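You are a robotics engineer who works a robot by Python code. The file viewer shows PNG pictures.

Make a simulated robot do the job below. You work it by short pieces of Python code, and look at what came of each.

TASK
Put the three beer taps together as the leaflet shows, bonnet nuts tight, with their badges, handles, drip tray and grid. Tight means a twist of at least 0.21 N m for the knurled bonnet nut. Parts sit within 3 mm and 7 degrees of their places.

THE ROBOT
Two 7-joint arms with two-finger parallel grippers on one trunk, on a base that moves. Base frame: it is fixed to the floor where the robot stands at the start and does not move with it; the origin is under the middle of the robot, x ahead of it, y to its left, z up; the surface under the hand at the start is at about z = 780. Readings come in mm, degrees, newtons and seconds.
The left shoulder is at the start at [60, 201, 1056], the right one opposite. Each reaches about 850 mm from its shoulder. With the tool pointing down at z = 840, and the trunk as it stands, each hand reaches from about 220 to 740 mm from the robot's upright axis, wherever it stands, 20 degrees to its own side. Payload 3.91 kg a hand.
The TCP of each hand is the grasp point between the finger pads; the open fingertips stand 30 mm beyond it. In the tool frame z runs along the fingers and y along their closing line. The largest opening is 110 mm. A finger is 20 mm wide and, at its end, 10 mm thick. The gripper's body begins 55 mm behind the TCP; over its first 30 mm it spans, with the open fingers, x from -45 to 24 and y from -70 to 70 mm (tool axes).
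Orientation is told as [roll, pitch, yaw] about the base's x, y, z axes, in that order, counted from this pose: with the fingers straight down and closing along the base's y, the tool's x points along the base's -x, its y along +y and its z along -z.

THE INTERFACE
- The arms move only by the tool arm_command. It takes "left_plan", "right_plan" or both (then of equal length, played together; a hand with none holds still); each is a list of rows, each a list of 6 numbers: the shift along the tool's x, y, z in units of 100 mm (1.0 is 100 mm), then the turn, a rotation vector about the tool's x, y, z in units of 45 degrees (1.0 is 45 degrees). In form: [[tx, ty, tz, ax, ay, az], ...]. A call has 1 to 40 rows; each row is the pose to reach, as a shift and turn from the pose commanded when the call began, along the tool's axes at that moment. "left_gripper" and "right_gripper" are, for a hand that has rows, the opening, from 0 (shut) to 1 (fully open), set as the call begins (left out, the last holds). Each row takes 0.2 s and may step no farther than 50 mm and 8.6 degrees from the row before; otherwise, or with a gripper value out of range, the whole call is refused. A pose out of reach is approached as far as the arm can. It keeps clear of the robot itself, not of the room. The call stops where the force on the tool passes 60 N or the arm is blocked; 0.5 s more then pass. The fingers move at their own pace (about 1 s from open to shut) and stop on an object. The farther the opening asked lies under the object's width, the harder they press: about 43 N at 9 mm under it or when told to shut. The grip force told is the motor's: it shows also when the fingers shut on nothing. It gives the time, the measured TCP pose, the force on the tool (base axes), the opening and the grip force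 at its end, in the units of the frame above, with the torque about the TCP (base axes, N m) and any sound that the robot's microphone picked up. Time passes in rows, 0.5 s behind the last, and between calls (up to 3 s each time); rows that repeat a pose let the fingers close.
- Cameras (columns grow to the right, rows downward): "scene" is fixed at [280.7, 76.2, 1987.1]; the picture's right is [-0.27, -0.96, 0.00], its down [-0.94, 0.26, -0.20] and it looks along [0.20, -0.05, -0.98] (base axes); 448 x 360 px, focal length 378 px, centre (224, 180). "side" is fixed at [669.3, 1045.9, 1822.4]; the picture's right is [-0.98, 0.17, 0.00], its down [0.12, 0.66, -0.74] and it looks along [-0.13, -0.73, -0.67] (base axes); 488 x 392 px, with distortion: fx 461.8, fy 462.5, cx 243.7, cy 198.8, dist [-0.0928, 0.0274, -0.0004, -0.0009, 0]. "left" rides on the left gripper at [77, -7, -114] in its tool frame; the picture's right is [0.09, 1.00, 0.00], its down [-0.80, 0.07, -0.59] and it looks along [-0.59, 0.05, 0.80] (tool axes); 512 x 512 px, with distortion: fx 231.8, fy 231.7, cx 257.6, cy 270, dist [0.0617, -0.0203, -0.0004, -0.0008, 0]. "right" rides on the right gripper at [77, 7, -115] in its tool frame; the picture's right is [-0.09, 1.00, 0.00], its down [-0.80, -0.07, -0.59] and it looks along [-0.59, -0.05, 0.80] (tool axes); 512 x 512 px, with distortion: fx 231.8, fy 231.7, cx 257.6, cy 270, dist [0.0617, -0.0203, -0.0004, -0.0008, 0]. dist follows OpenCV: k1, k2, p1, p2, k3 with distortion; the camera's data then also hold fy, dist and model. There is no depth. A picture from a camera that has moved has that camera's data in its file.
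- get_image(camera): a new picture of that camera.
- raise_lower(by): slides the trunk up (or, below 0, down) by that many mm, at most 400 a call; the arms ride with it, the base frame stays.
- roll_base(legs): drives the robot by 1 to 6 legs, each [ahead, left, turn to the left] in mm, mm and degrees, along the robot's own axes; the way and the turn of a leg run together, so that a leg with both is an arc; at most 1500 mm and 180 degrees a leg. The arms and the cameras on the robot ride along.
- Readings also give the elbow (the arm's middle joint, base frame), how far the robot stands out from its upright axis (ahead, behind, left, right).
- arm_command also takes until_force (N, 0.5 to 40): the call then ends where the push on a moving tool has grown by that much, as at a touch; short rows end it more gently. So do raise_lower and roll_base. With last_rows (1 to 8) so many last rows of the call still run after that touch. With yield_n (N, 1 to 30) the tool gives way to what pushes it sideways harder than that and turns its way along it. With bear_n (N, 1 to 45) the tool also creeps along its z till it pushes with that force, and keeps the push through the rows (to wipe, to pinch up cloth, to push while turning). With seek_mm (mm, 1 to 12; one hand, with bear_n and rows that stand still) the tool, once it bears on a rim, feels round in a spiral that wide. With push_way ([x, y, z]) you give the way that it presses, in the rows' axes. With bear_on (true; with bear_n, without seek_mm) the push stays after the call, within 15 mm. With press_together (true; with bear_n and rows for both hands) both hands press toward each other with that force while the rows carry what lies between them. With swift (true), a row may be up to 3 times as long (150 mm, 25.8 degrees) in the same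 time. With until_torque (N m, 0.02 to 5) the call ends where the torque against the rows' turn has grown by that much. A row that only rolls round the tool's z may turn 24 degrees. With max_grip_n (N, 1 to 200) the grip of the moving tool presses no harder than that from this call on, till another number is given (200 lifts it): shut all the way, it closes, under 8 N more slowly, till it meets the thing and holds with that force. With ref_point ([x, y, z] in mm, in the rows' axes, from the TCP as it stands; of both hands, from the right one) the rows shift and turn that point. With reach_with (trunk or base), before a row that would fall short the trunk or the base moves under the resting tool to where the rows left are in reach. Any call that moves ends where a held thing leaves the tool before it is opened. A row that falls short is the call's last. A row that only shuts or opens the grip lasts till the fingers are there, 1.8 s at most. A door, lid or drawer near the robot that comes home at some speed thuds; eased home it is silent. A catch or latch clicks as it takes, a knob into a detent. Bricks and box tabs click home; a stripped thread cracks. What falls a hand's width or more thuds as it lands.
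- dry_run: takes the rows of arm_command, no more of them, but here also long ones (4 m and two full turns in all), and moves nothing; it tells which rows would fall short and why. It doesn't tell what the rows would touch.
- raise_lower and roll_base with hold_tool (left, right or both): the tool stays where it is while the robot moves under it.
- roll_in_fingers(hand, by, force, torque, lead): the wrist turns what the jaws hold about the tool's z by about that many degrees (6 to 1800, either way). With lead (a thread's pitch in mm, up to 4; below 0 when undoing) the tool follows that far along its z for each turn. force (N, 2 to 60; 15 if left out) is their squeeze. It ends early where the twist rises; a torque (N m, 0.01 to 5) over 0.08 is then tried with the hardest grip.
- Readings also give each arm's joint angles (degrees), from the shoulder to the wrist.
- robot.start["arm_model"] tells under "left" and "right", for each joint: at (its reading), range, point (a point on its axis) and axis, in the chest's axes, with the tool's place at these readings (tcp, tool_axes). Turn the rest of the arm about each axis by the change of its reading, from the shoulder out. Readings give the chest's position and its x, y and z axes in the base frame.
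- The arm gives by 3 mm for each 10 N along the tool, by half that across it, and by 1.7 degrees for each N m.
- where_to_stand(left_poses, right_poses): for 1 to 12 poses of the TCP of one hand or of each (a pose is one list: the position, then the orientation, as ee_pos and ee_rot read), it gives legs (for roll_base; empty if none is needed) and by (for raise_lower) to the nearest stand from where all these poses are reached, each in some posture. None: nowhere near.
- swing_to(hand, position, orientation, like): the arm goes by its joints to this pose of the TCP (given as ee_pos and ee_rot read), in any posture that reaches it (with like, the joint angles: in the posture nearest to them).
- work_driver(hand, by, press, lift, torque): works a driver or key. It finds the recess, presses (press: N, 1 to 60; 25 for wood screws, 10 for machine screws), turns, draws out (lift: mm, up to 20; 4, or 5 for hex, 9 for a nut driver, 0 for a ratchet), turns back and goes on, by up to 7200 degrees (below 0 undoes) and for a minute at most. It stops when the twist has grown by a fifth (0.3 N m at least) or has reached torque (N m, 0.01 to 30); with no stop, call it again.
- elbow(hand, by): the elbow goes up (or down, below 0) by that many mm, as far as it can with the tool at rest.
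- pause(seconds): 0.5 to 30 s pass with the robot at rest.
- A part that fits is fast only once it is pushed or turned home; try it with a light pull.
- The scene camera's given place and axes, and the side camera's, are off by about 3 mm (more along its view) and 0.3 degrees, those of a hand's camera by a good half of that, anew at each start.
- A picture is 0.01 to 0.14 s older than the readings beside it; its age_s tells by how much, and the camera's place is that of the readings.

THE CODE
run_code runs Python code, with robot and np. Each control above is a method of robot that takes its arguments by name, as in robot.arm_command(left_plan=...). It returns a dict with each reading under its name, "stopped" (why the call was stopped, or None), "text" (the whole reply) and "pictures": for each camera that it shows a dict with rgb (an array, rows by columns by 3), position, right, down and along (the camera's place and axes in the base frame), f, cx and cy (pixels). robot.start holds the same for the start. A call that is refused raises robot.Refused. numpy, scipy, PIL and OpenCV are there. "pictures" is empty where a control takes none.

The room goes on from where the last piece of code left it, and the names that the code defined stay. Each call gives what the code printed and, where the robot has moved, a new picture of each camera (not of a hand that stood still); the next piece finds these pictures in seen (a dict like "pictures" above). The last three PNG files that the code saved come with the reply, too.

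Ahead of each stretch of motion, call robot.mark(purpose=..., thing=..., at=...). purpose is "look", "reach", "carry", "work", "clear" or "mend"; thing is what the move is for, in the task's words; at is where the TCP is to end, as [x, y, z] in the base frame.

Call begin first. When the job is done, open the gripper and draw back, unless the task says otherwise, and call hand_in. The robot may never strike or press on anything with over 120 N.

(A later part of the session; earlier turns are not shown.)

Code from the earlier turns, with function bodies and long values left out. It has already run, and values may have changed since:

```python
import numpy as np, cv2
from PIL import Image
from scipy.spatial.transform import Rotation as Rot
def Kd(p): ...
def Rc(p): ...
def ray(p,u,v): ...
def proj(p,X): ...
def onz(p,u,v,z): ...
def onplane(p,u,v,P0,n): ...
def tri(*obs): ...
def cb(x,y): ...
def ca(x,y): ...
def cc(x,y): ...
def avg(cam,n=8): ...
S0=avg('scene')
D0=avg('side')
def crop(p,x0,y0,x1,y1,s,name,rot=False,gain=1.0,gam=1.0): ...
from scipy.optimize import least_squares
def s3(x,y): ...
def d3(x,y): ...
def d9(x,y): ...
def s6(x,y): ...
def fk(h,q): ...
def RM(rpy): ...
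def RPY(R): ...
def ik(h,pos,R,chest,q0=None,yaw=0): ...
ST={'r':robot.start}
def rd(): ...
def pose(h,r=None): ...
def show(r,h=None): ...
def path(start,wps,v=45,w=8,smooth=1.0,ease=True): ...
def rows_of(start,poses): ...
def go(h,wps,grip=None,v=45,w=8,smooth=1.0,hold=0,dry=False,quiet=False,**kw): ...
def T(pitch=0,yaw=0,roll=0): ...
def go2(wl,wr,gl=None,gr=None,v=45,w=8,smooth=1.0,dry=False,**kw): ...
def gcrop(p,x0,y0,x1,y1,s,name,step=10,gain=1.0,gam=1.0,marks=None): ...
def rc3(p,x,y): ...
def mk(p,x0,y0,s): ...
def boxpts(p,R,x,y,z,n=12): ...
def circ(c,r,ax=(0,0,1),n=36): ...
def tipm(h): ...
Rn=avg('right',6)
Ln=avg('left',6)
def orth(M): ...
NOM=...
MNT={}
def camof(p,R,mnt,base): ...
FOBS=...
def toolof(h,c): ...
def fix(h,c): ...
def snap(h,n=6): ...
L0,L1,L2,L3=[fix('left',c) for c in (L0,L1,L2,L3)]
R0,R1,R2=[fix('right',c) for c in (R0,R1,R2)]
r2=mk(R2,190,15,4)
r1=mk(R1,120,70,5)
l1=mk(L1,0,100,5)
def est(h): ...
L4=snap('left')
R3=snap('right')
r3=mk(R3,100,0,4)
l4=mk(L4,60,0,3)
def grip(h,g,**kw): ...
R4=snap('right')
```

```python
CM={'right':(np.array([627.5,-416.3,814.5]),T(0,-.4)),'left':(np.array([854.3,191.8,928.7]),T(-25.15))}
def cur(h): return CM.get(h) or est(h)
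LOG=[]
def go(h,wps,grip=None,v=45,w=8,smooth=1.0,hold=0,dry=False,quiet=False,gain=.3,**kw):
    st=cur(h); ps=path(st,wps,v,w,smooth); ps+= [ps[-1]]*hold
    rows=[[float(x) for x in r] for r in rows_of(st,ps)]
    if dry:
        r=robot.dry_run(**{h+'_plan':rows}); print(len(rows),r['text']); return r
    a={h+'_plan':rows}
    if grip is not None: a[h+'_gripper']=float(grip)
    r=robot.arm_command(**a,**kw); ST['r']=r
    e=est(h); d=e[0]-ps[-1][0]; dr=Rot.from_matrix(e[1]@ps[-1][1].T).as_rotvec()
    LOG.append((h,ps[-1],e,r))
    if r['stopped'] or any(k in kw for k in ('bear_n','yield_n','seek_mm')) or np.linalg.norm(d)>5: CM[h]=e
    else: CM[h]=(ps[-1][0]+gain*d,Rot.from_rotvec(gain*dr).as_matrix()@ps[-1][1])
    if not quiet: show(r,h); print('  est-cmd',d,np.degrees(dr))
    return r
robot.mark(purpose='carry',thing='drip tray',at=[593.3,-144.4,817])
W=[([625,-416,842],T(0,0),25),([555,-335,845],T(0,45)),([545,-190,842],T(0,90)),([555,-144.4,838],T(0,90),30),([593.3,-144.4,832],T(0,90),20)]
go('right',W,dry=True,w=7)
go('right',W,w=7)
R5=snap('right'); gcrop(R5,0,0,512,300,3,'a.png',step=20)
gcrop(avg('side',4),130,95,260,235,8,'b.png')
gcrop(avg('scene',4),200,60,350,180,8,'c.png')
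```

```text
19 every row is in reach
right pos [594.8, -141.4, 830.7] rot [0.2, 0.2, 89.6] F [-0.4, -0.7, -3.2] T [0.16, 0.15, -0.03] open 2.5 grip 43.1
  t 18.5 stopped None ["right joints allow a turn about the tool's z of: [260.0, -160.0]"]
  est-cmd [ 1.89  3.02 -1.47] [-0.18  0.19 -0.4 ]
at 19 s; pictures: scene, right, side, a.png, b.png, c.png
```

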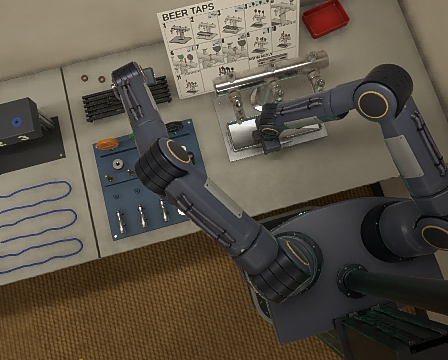

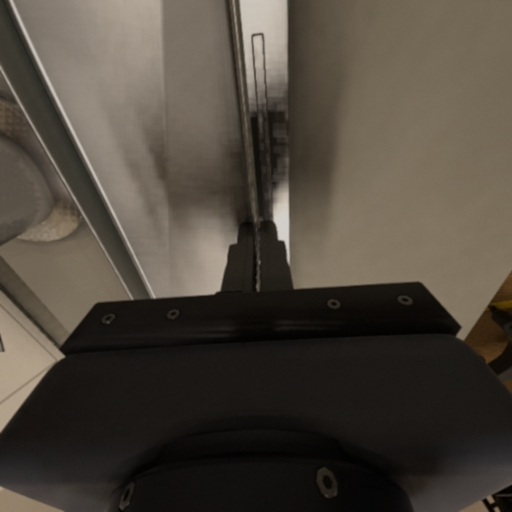

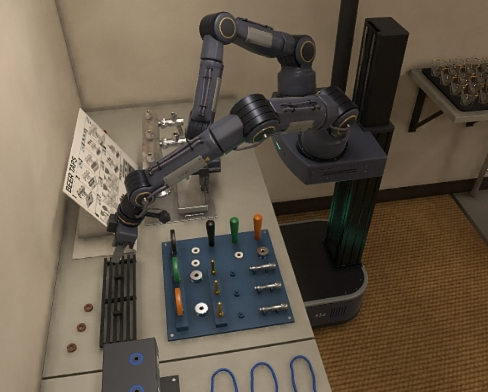

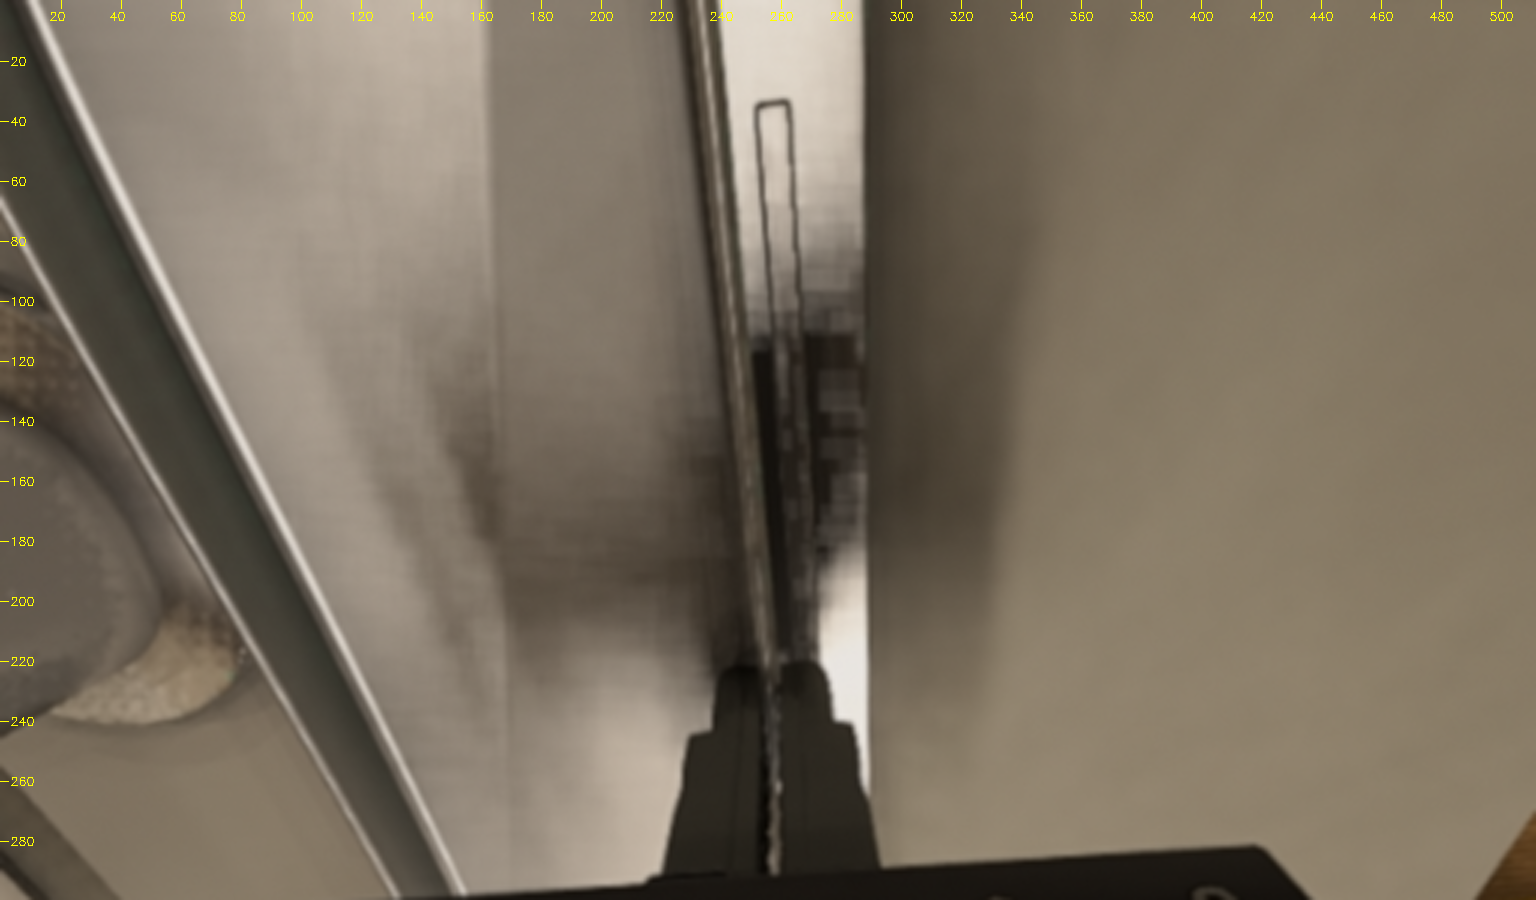

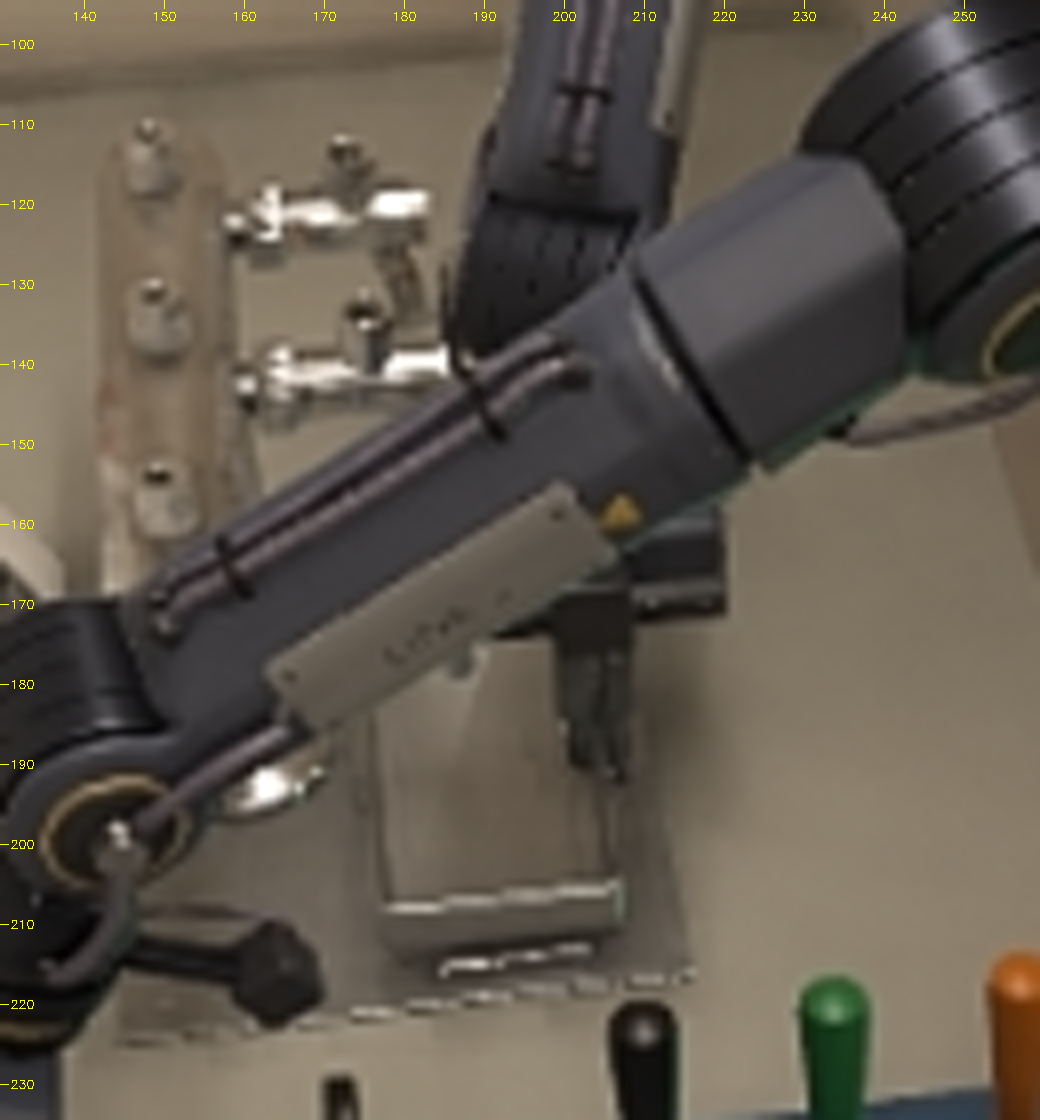

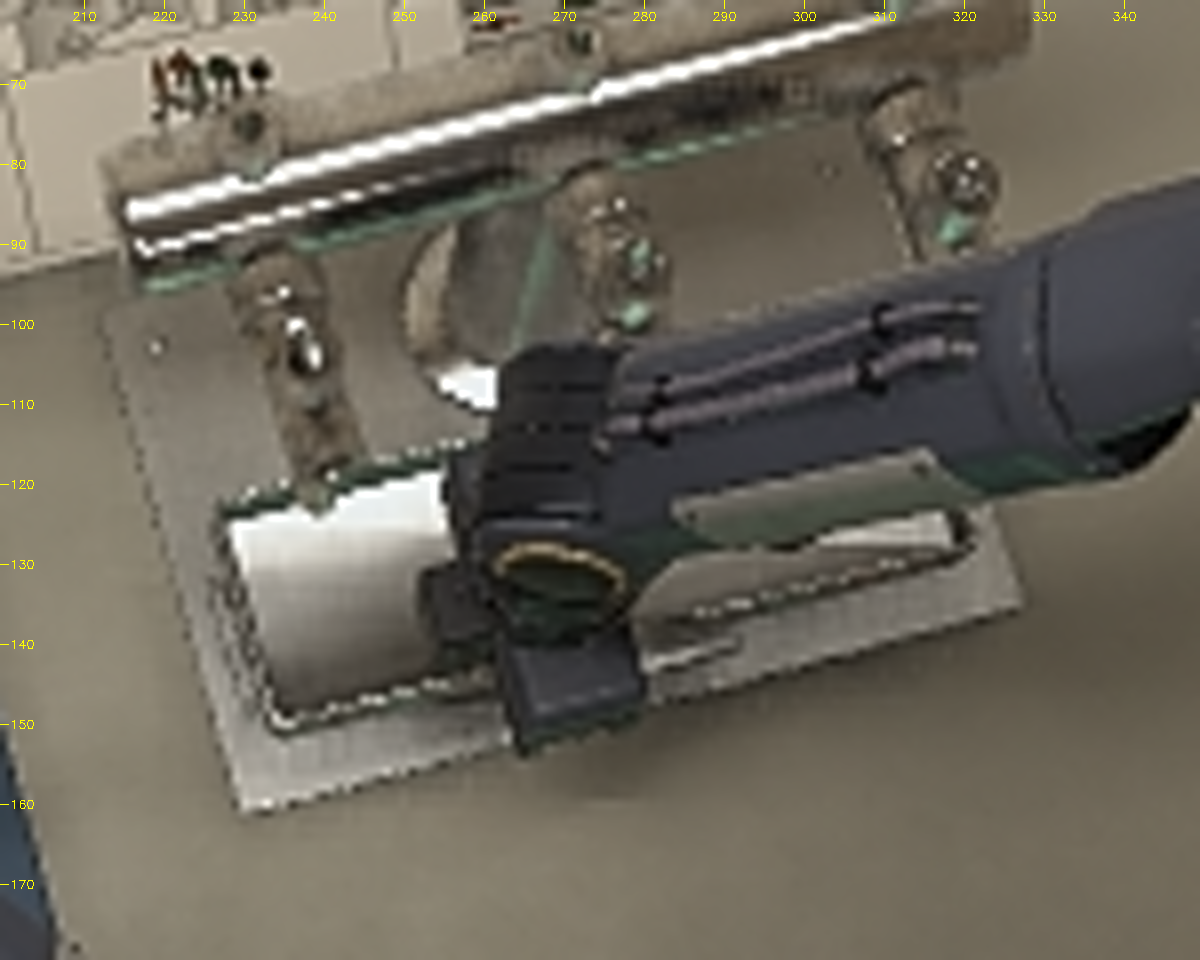

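```python
r5=mk(R5,0,0,3)
print(R5['tool'][0],RPY(R5['tool'][1]))
print('rail end',onz(*r5(773,102),785),'edges',onz(*r5(757,110),785),onz(*r5(790,108),785),onz(*r5(772,320),785),onz(*r5(801,320),785))
print('plate edge',onz(*r5(863,10),780),onz(*r5(868,640),780))
zt=799+16
print('rim',onz(*r5(700,5),zt),onz(*r5(768,640),zt),'outer bottom',onz(*r5(722,10),795),onz(*r5(750,330),795),'far rim',onz(*r5(1,200),zt),onz(*r5(400,895),zt))
S2=avg('scene',6)
def rect(c,yaw,lx,ly,z,n=25):
    t=np.linspace(-1,1,n); P_=np.r_[np.c_[t*lx/2,t*0+ly/2],np.c_[t*lx/2,t*0-ly/2],np.c_[t*0+lx/2,t*ly/2],np.c_[t*0-lx/2,t*ly/2]]
    a=np.radians(yaw); return np.c_[P_@np.array([[np.cos(a),np.sin(a)],[-np.sin(a),np.cos(a)]])+c[:2],np.full(len(P_),z)]
s8=mk(S2,200,60,8)
print('scene plate',onz(*s8(243,812),780),onz(*s8(1022,606),780),'tray',onz(*s8(277,732),zt),onz(*s8(975,548),zt),onz(*s8(215,502),zt))
```

```text
[ 595.58 -141.36  830.37] [ 0.18  0.16 89.6 ]
rail end [ 586.53 -238.31  785.  ] edges [ 589.15 -237.67  785.  ] [ 583.9 -237.4  785. ] [ 589.34 -211.    785.  ] [ 584.03 -210.5   785.  ]
plate edge [ 571.64 -247.58  780.  ] [ 571.79 -145.76  780.  ]
rim [ 595.01 -243.08  815.  ] [ 594.8  -162.63  815.  ] outer bottom [ 592.95 -246.53  795.  ] [ 593.25 -210.3   795.  ] far rim [ 692.19 -233.9   815.  ] [ 692.18 -104.43  815.  ]
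scene plate [577.72 -26.24 780.  ] [ 576.51 -364.29  780.  ] tray [597.47 -45.43 815.  ] [ 596.54 -340.97  815.  ] [698.21 -47.51 815.  ]
at 19 s; pictures: none, as the robot has not moved
```

```python
def rel(h,ds,**kw):
    p,R=cur(h); W=[]
    for d in ds: W.append((p+np.array(d[:3],float),R)+((d[3],) if len(d)>3 else ()))
    return go(h,W,**kw)
CM['right']=est('right')
rel('right',[(-1.8,-1.5,-4,4),(-1.8,-1.5,-18,3)],until_force=5)
R6=snap('right'); r6=mk(R6,0,0,3); gcrop(R6,0,0,512,300,3,'a.png',step=20)
gcrop(avg('side',4),150,170,230,230,12,'b.png')
```

```text
right pos [592.5, -144.3, 821.4] rot [0.1, 0.2, 89.7] F [0.3, 0.7, -3.6] T [0.21, 0.16, 0.09] open 2.5 grip 43.2
  t 20.2 stopped stopped in row 6 (right hand): the force on the tool changed by as much as was asked; the commanded pose now lies on the row's line, as far along as the tool got ["right joints allow a turn about the tool's z of: [260.0, -160.0]", "stopped in row 6 (right hand): the force on the tool changed by as much as was asked; the commanded pose now lies on the row's line, as far along as the tool got"]
  est-cmd [-0.97 -1.78  8.71] [ 0.   -0.05  0.1 ]
at 20 s; pictures: scene, right, side, a.png, b.png
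```

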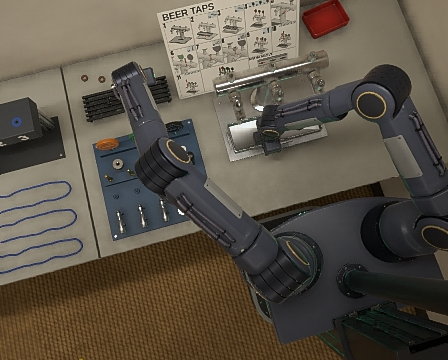

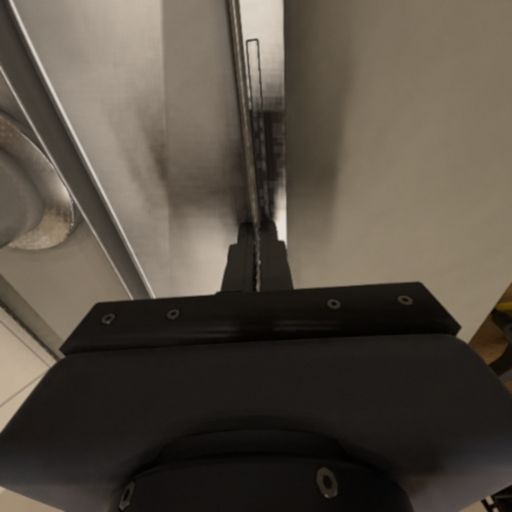

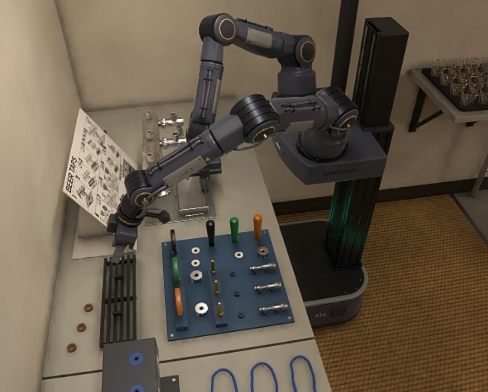

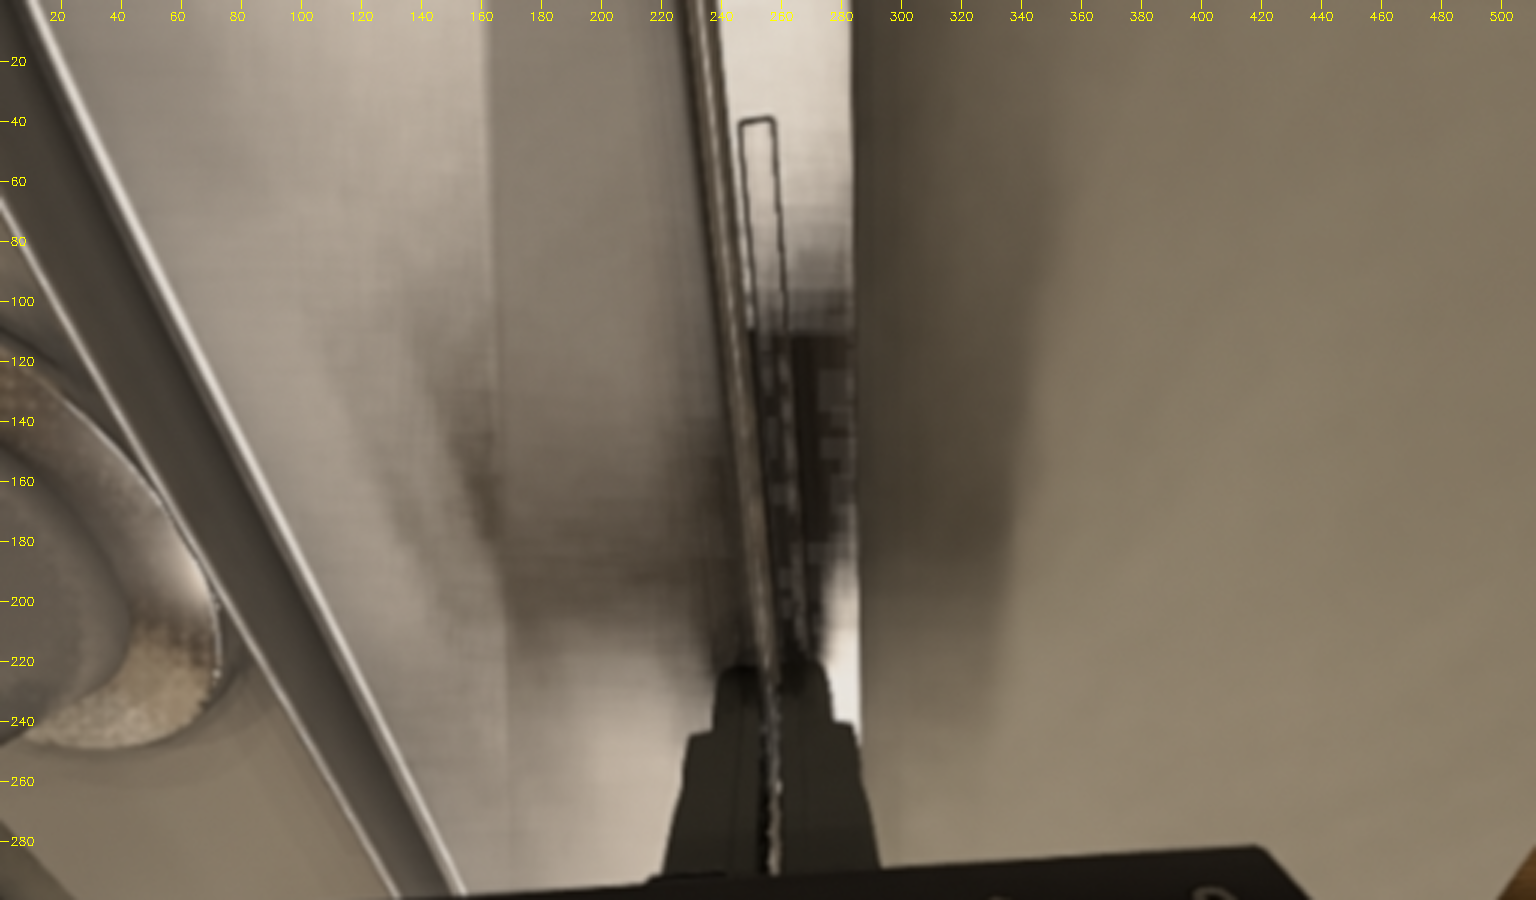

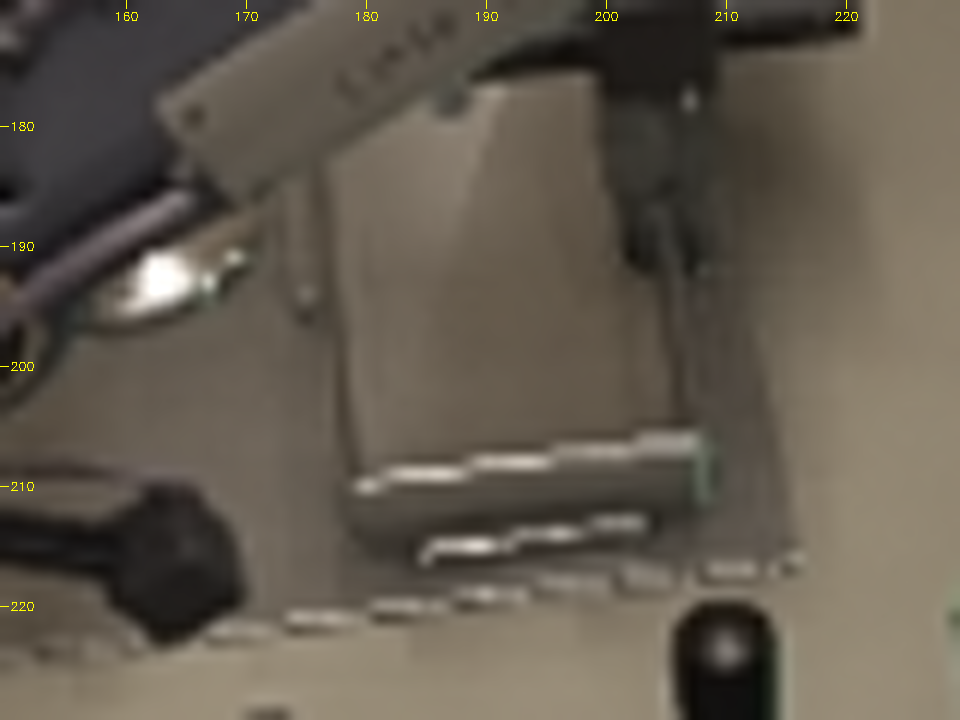

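```python
print(R6['tool'][0],RPY(R6['tool'][1]))
print('rail end',onz(*r6(757,119),786),'edges',onz(*r6(741,125),786),onz(*r6(775,123),786),onz(*r6(755,320),786),onz(*r6(787,320),786))
print('plate edge',onz(*r6(851,10),780),onz(*r6(860,640),780))
zt=799+6.5
print('rim',onz(*r6(700,5),zt),onz(*r6(768,640),zt),'outer bottom',onz(*r6(722,10),785),onz(*r6(748,330),785),'far rim',onz(*r6(1,200),zt),onz(*r6(400,895),zt))
S3=avg('scene',8); D3=avg('side',8)
a=gcrop(S3,215,110,255,165,14,None); b=gcrop(S3,295,100,335,155,14,None)
Image.fromarray(np.hstack([a,b])).save('a.png')
a=gcrop(S0,215,110,255,165,14,None); b=gcrop(S0,295,100,335,155,14,None)
Image.fromarray(np.hstack([a,b])).save('b.png')
r=robot.pause(seconds=1); show(r,'right')
```

```text
[ 592.35 -145.03  821.08] [ 0.17  0.15 89.71]
rail end [ 586.2  -239.01  786.  ] edges [ 588.66 -238.6   786.  ] [ 583.55 -238.35  786.  ] [ 589.13 -215.27  786.  ] [ 583.65 -214.77  786.  ]
plate edge [ 571.34 -249.66  780.  ] [ 571.41 -153.63  780.  ]
rim [ 591.99 -246.79  805.5 ] [ 591.62 -166.21  805.5 ] outer bottom [ 589.94 -250.34  785.  ] [ 590.52 -213.98  785.  ] far rim [ 689.31 -237.41  805.5 ] [ 689.07 -107.71  805.5 ]
right pos [592.6, -144.3, 821.6] rot [0.1, 0.1, 89.7] F [0.2, 1.3, -3.4] T [0.19, 0.17, 0.06] open 2.5 grip 43.2
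  t 21.2 stopped None []
at 21 s; pictures: scene, side, a.png, b.png
```

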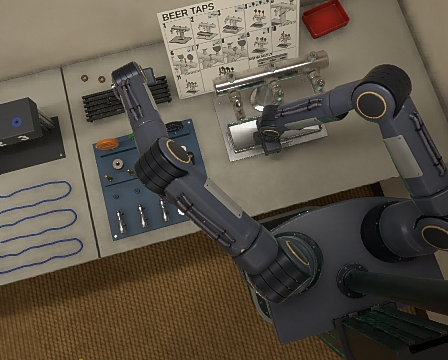

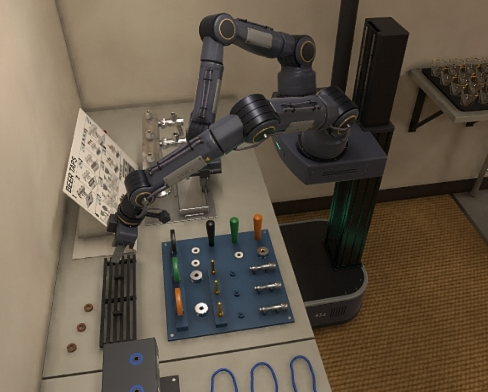

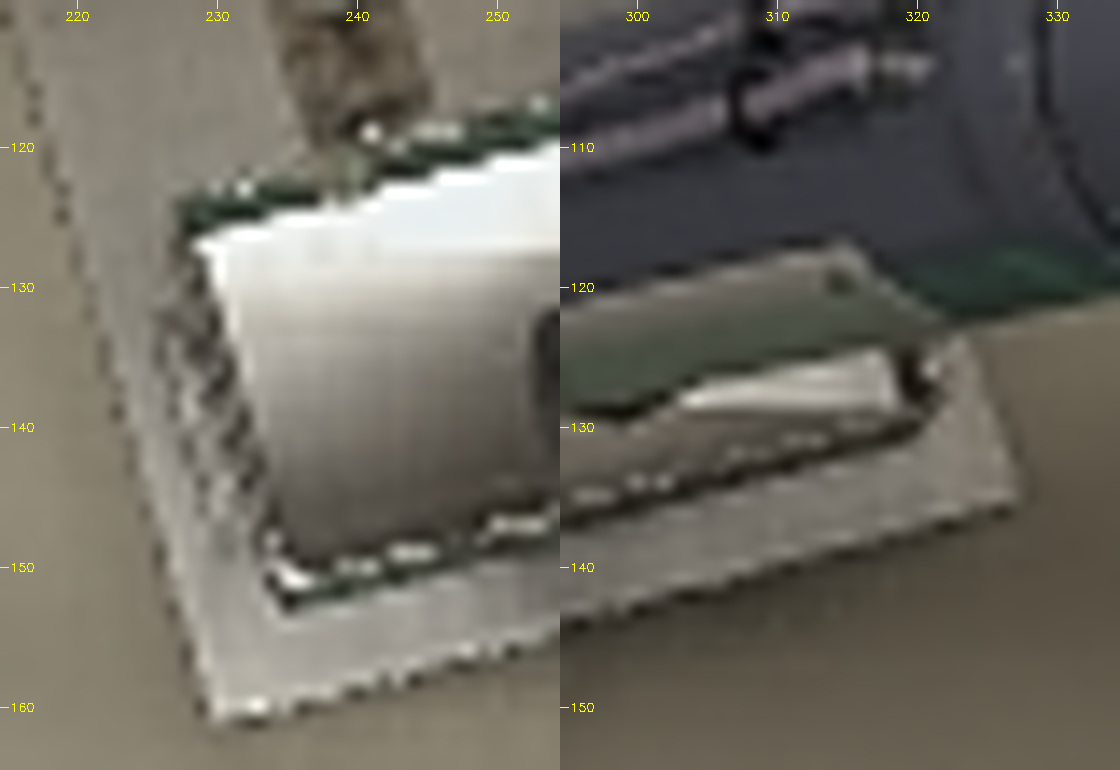

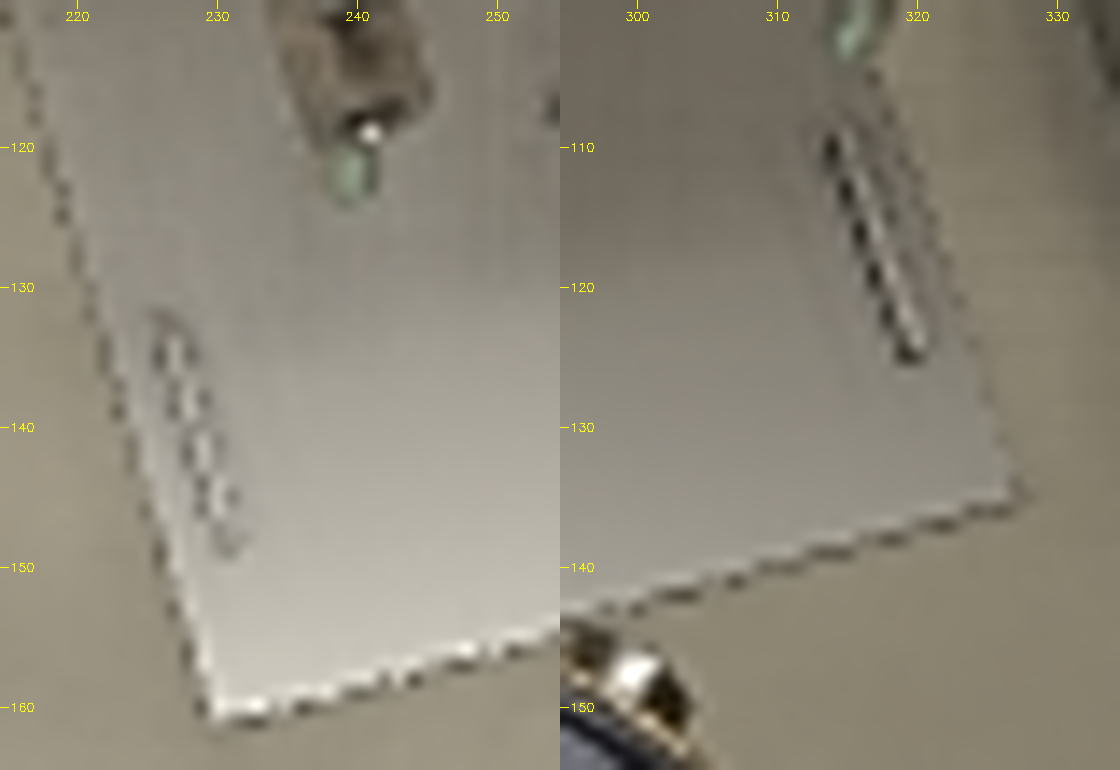

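```python
rel('right',[(0.8,1.5,-1,2),(0.8,1.5,-9,2)],until_force=7)
R7=snap('right'); print(R7['tool'][0]); gcrop(R7,0,0,512,300,2,'a.png',step=20)
```

```text
right pos [593.7, -143.4, 821.8] rot [0.0, 0.3, 89.6] F [-0.2, -0.9, -2.9] T [0.19, 0.15, 0.02] open 2.5 grip 42.8
  t 22.3 stopped stopped in row 3 (right hand): the force on the tool changed by as much as was asked; the commanded pose now lies on the row's line, as far along as the tool got ["right joints allow a turn about the tool's z of: [260.0, -160.0]", "stopped in row 3 (right hand): the force on the tool changed by as much as was asked; the commanded pose now lies on the row's line, as far along as the tool got"]
  est-cmd [ 0.23 -0.3   9.5 ] [-0.02 -0.08 -0.14]
[ 593.22 -143.53  821.67]
at 22 s; pictures: scene, side, a.png
```

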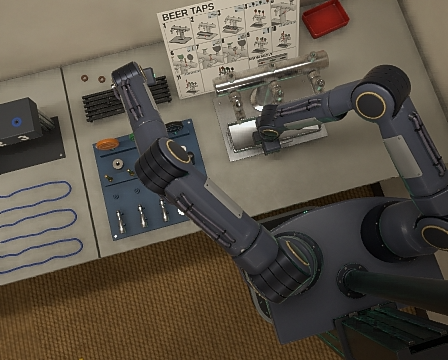

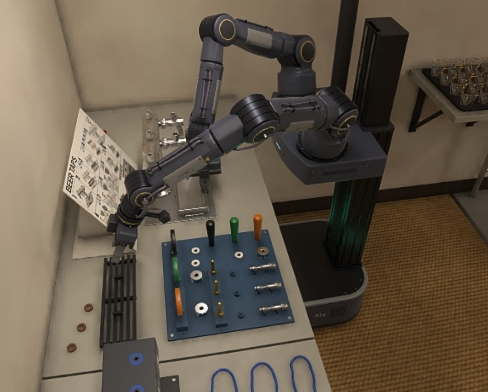

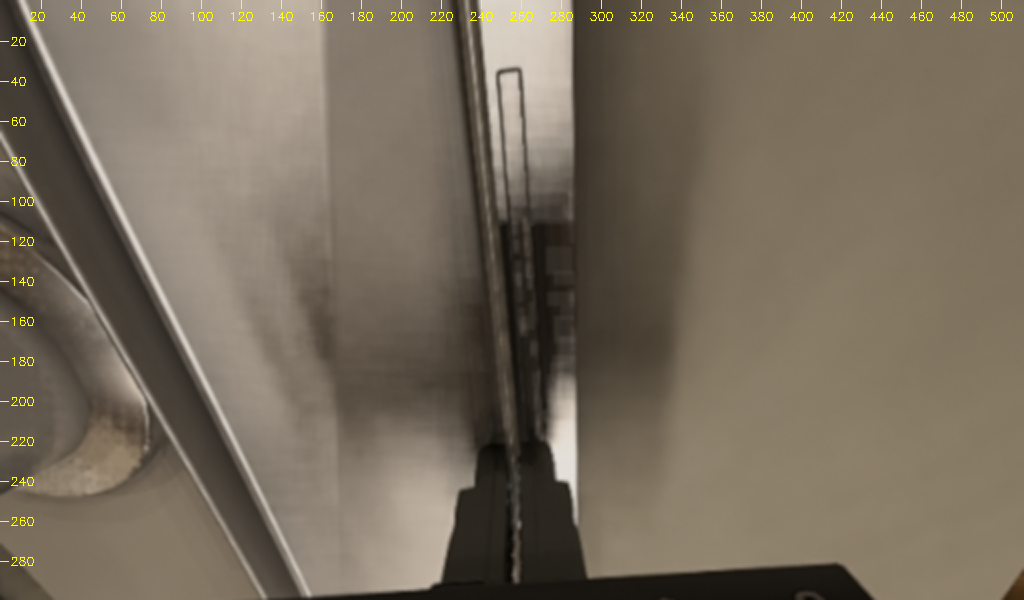

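```python
r=rel('right',[(0,0,-2.5,2)],hold=3,smooth=0.01)
R7=snap('right'); print(R7['tool'][0]); gcrop(R7,0,0,512,300,2,'a.png',step=20)
```

```text
right pos [593.9, -143.4, 821.7] rot [0.1, 0.2, 89.6] F [-2.2, 0.6, 3.5] T [0.19, 0.24, -0.01] open 2.5 grip 43.5
  t 23.4 stopped None ["right joints allow a turn about the tool's z of: [260.0, -160.0]"]
  est-cmd [ 0.41 -0.06  2.88] [0.12 0.15 0.02]
[ 593.84 -143.65  822.53]
at 23 s; pictures: scene, side, a.png
```

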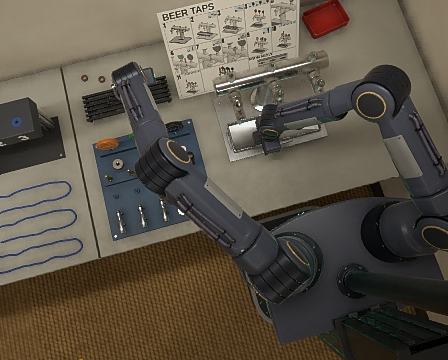

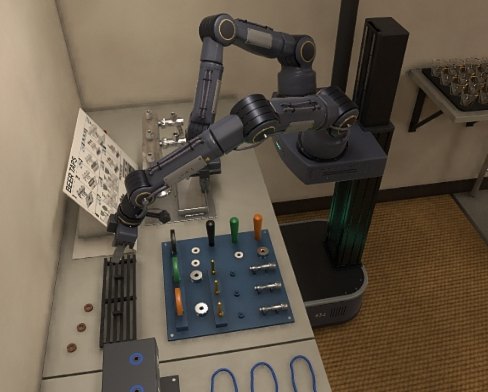

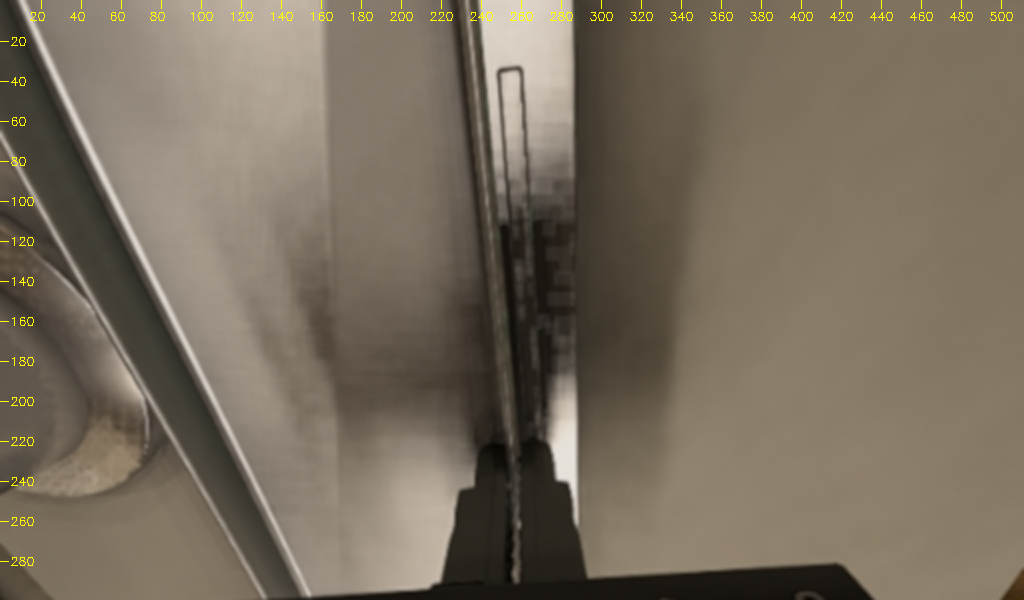

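```python
robot.mark(purpose='clear',thing='drip tray',at=[500,-330,900])
CM['right']=(np.array([593.8,-143.4,819.5]),T(0.1,89.6))
r=rel('right',[(0,0,3,1)],grip=.12,hold=1)
R8=snap('right',3)
go('right',[([593.8,-143.4,850],T(0,89.6),20),([540,-150,862],T(0,88),30),([500,-330,930],T(0,60))])
R9=snap('right'); 
gcrop(R8,0,0,512,300,2,'a.png',step=20);gcrop(R9,0,0,512,300,3,'b.png',step=20)
gcrop(avg('scene',4),200,60,350,180,8,'c.png')
```

```text
right pos [593.2, -144.6, 822.1] rot [0.1, 0.4, 89.6] F [0.4, 0.5, -0.1] T [-0.02, -0.03, 0.01] open 13.4 grip 0.0
  t 25.4 stopped None ["right joints allow a turn about the tool's z of: [260.0, -160.0]"]
  est-cmd [-0.69 -0.75  0.07] [-0.19  0.11 -0.01]
right pos [503.3, -330.7, 929.9] rot [0.2, 0.2, 60.2] F [-0.8, 0.3, 0.3] T [0.01, 0.02, 0.01] open 13.4 grip 0.1
  t 27.7 stopped None ["right joints allow a turn about the tool's z of: [270.0, -190.0]"]
  est-cmd [ 2.78 -1.46 -0.69] [-0.05  0.18  0.27]
at 28 s; pictures: scene, right, side, a.png, b.png, c.png
```

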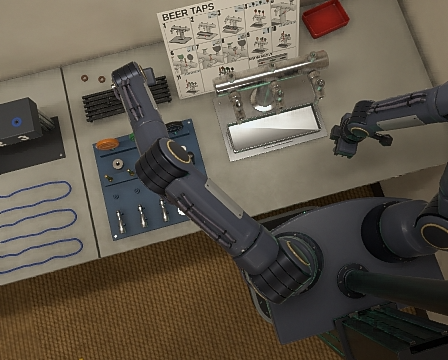

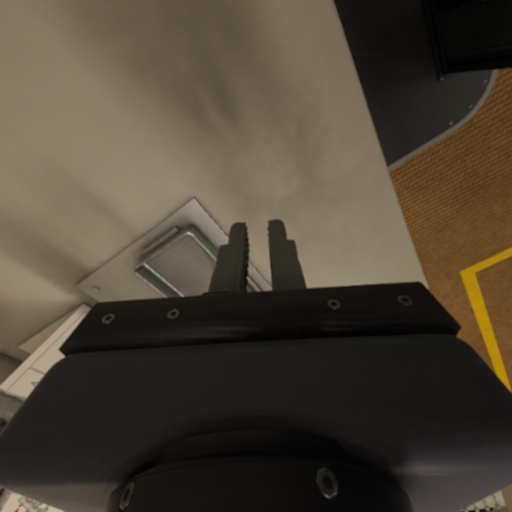

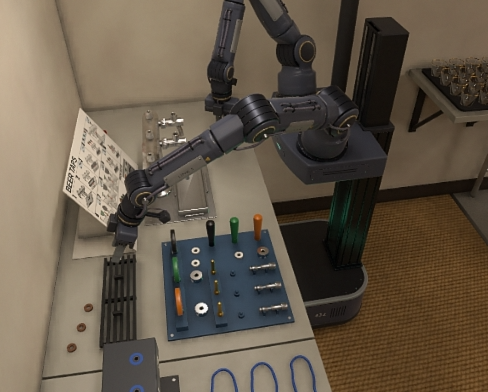

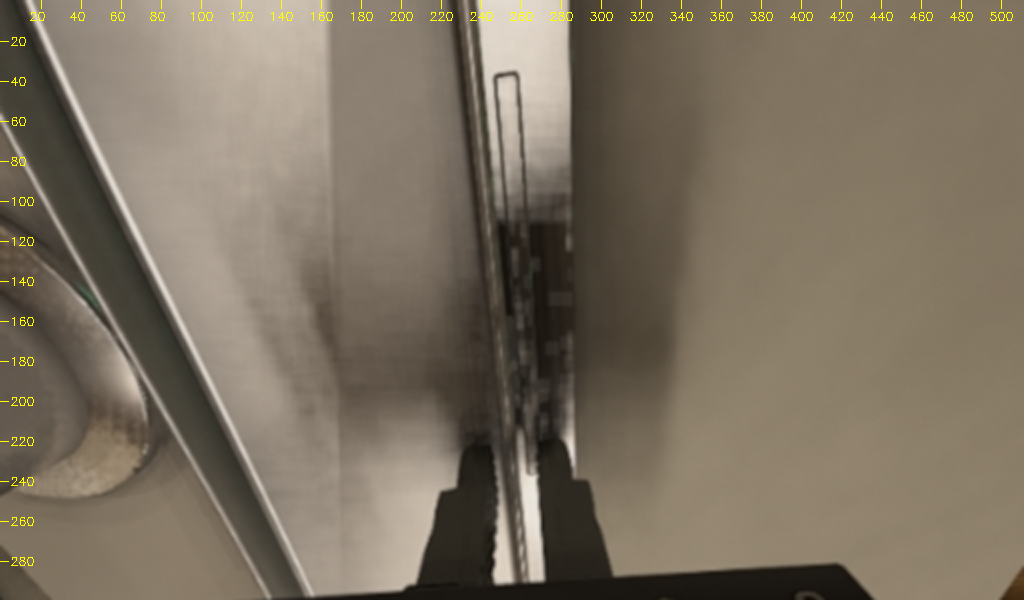

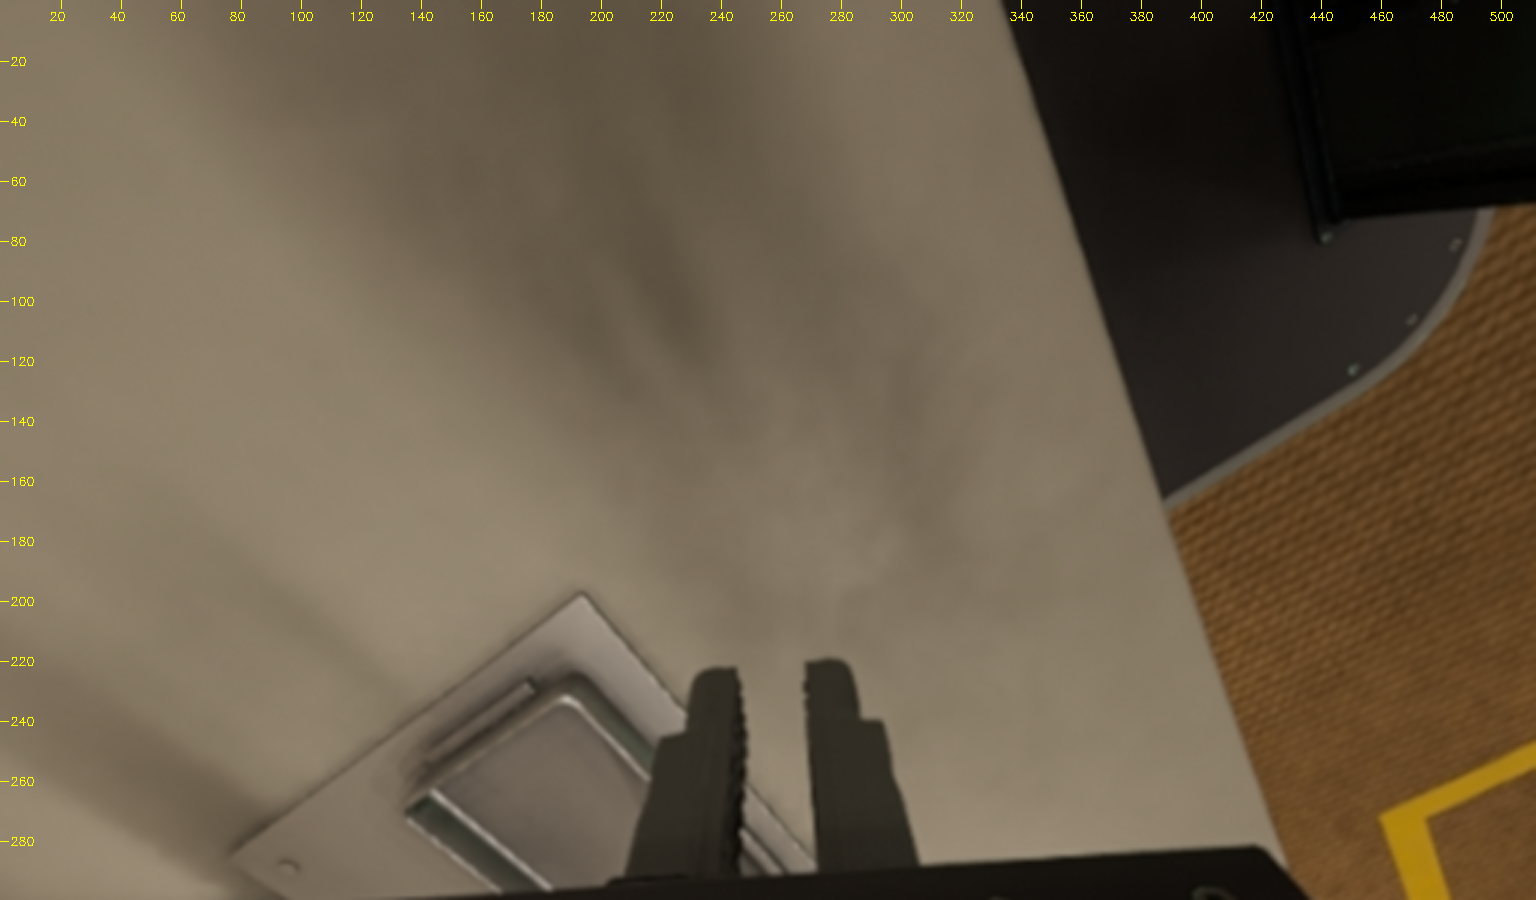

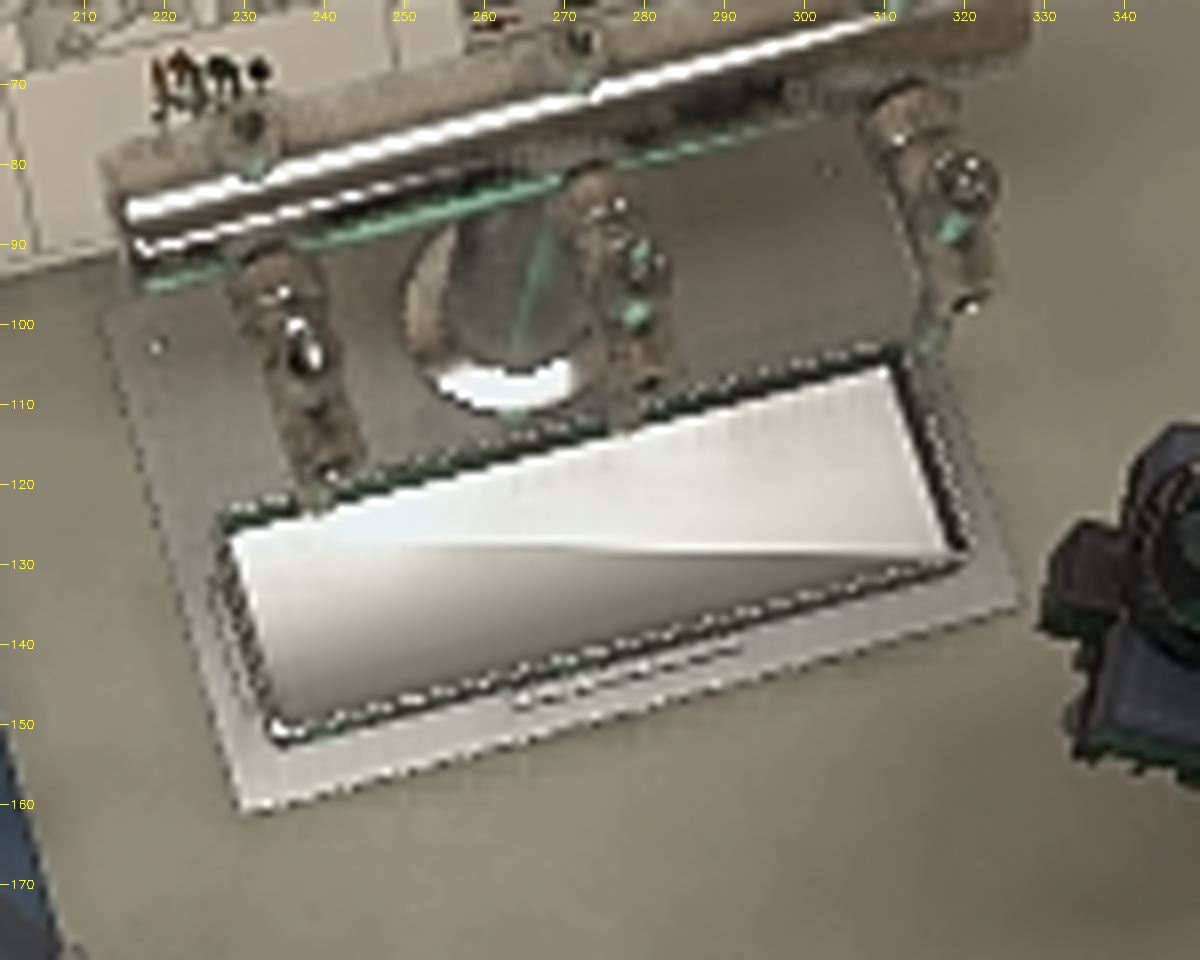

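```python
for h,c in(('right',Rn),('left',Ln)):
    X=np.array([[x,y,30] for y in(-56.05,56.05) for x in (9.5,-9.5)])
    def mm(x): return (NOM[h][0]+x[:3],NOM[h][1]@Rot.from_rotvec(np.radians(x[3:])).as_matrix())
    f=lambda x:np.r_[(proj(camof(np.zeros(3),np.eye(3),mm(x),c),X)-FOBS[h]).ravel()/0.4,x[:3]/2,x[3:]/.2]
    s=least_squares(f,np.zeros(6)); MNT[h]=mm(s.x); print(h,s.x,s.fun[:8]*.4)
L0,L1,L2,L3,L4=[fix('left',c) for c in (L0,L1,L2,L3,L4)]; R0,R1,R2,R3,R4,R5,R6,R7,R8,R9=[fix('right',c) for c in (R0,R1,R2,R3,R4,R5,R6,R7,R8,R9)]
r2=mk(R2,190,15,4); r1=mk(R1,120,70,5); l1=mk(L1,0,100,5); r3=mk(R3,100,0,4); r9=mk(R9,0,0,3); r5=mk(R5,0,0,3); l4=mk(L4,60,0,3); r4=mk(R4,0,0,2)
print('plate NR',tri(r3(913,473),r2(535,549),r1(512,424),l1(125,111),r9(582,592),r4(706,256)))
print('rail F r',tri(r2(845,561),r1(750,439),l1(440,192),r5(773,102)))
print('rail R n',tri(r3(977,714),r2(565,657),l1(200,229),r9(531,686),r4(740,408)))
l1b=mk(L1,230,40,6); d9b=mk(D0,160,215,9)
gcrop(L2,380,195,512,260,10,'a.png',gam=.6)
gcrop(L1,235,240,350,295,12,'b.png',gam=.6)
for n,o in [('black stem',[l1b(167,1047),cb(628,440)]),('green stem',[l1b(415,1071),cb(444,486)]),('orange stem',[l1b(660,1091),cb(256,537)]),
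  ('green face',[l1b(432,1117),cb(421,459),(L0,90+562/5,130+806/5)])]: print(n,*tri(*o))
def ell(c,ry,rz,n=40):
    t=np.linspace(0,2*np.pi,n,endpoint=False); return np.c_[np.full(n,c[0]),c[1]+ry*np.cos(t),c[2]+rz*np.sin(t)]
m=[ell((x,y,845),35,35) for y in (126,226,326) for x in (708,720)]
a=gcrop(L1,235,200,370,245,8,None,marks=m);b=gcrop(S0,85,110,220,160,8,None,marks=m);c_=gcrop(D0,150,220,285,330,8,None,marks=m)
Image.fromarray(np.vstack([a,b,c_])).save('c.png')
```

```text
right [-1.34 -0.39 -0.97 -0.06  0.05  0.08] [ 0.08  0.09 -0.1   0.07 -0.05 -0.04  0.06 -0.07]
left [ 1.7  -0.44 -0.51  0.05 -0.06 -0.09] [-0.01  0.43 -0.07 -0.6   0.34 -0.19 -0.3   0.31]
plate NR (array([ 570.34, -360.18,  780.74]), array([1.45, 0.56, 1.4 , 0.38, 0.98, 0.58]))
rail F r (array([ 585.4 , -240.35,  786.48]), array([0.26, 1.6 , 0.66, 1.27]))
rail R n (array([ 611.53, -345.09,  786.95]), array([1.14, 0.78, 0.68, 0.71, 0.28]))
black stem [738.07 130.16 734.88] [0.65 0.65]
green stem [704.54 228.06 823.53] [2.42 2.42]
orange stem [704.17 330.45 823.35] [1.71 1.71]
green face [714.48 233.6  843.81] [2.48 2.68 0.87]
at 28 s; pictures: a.png, b.png, c.png
```

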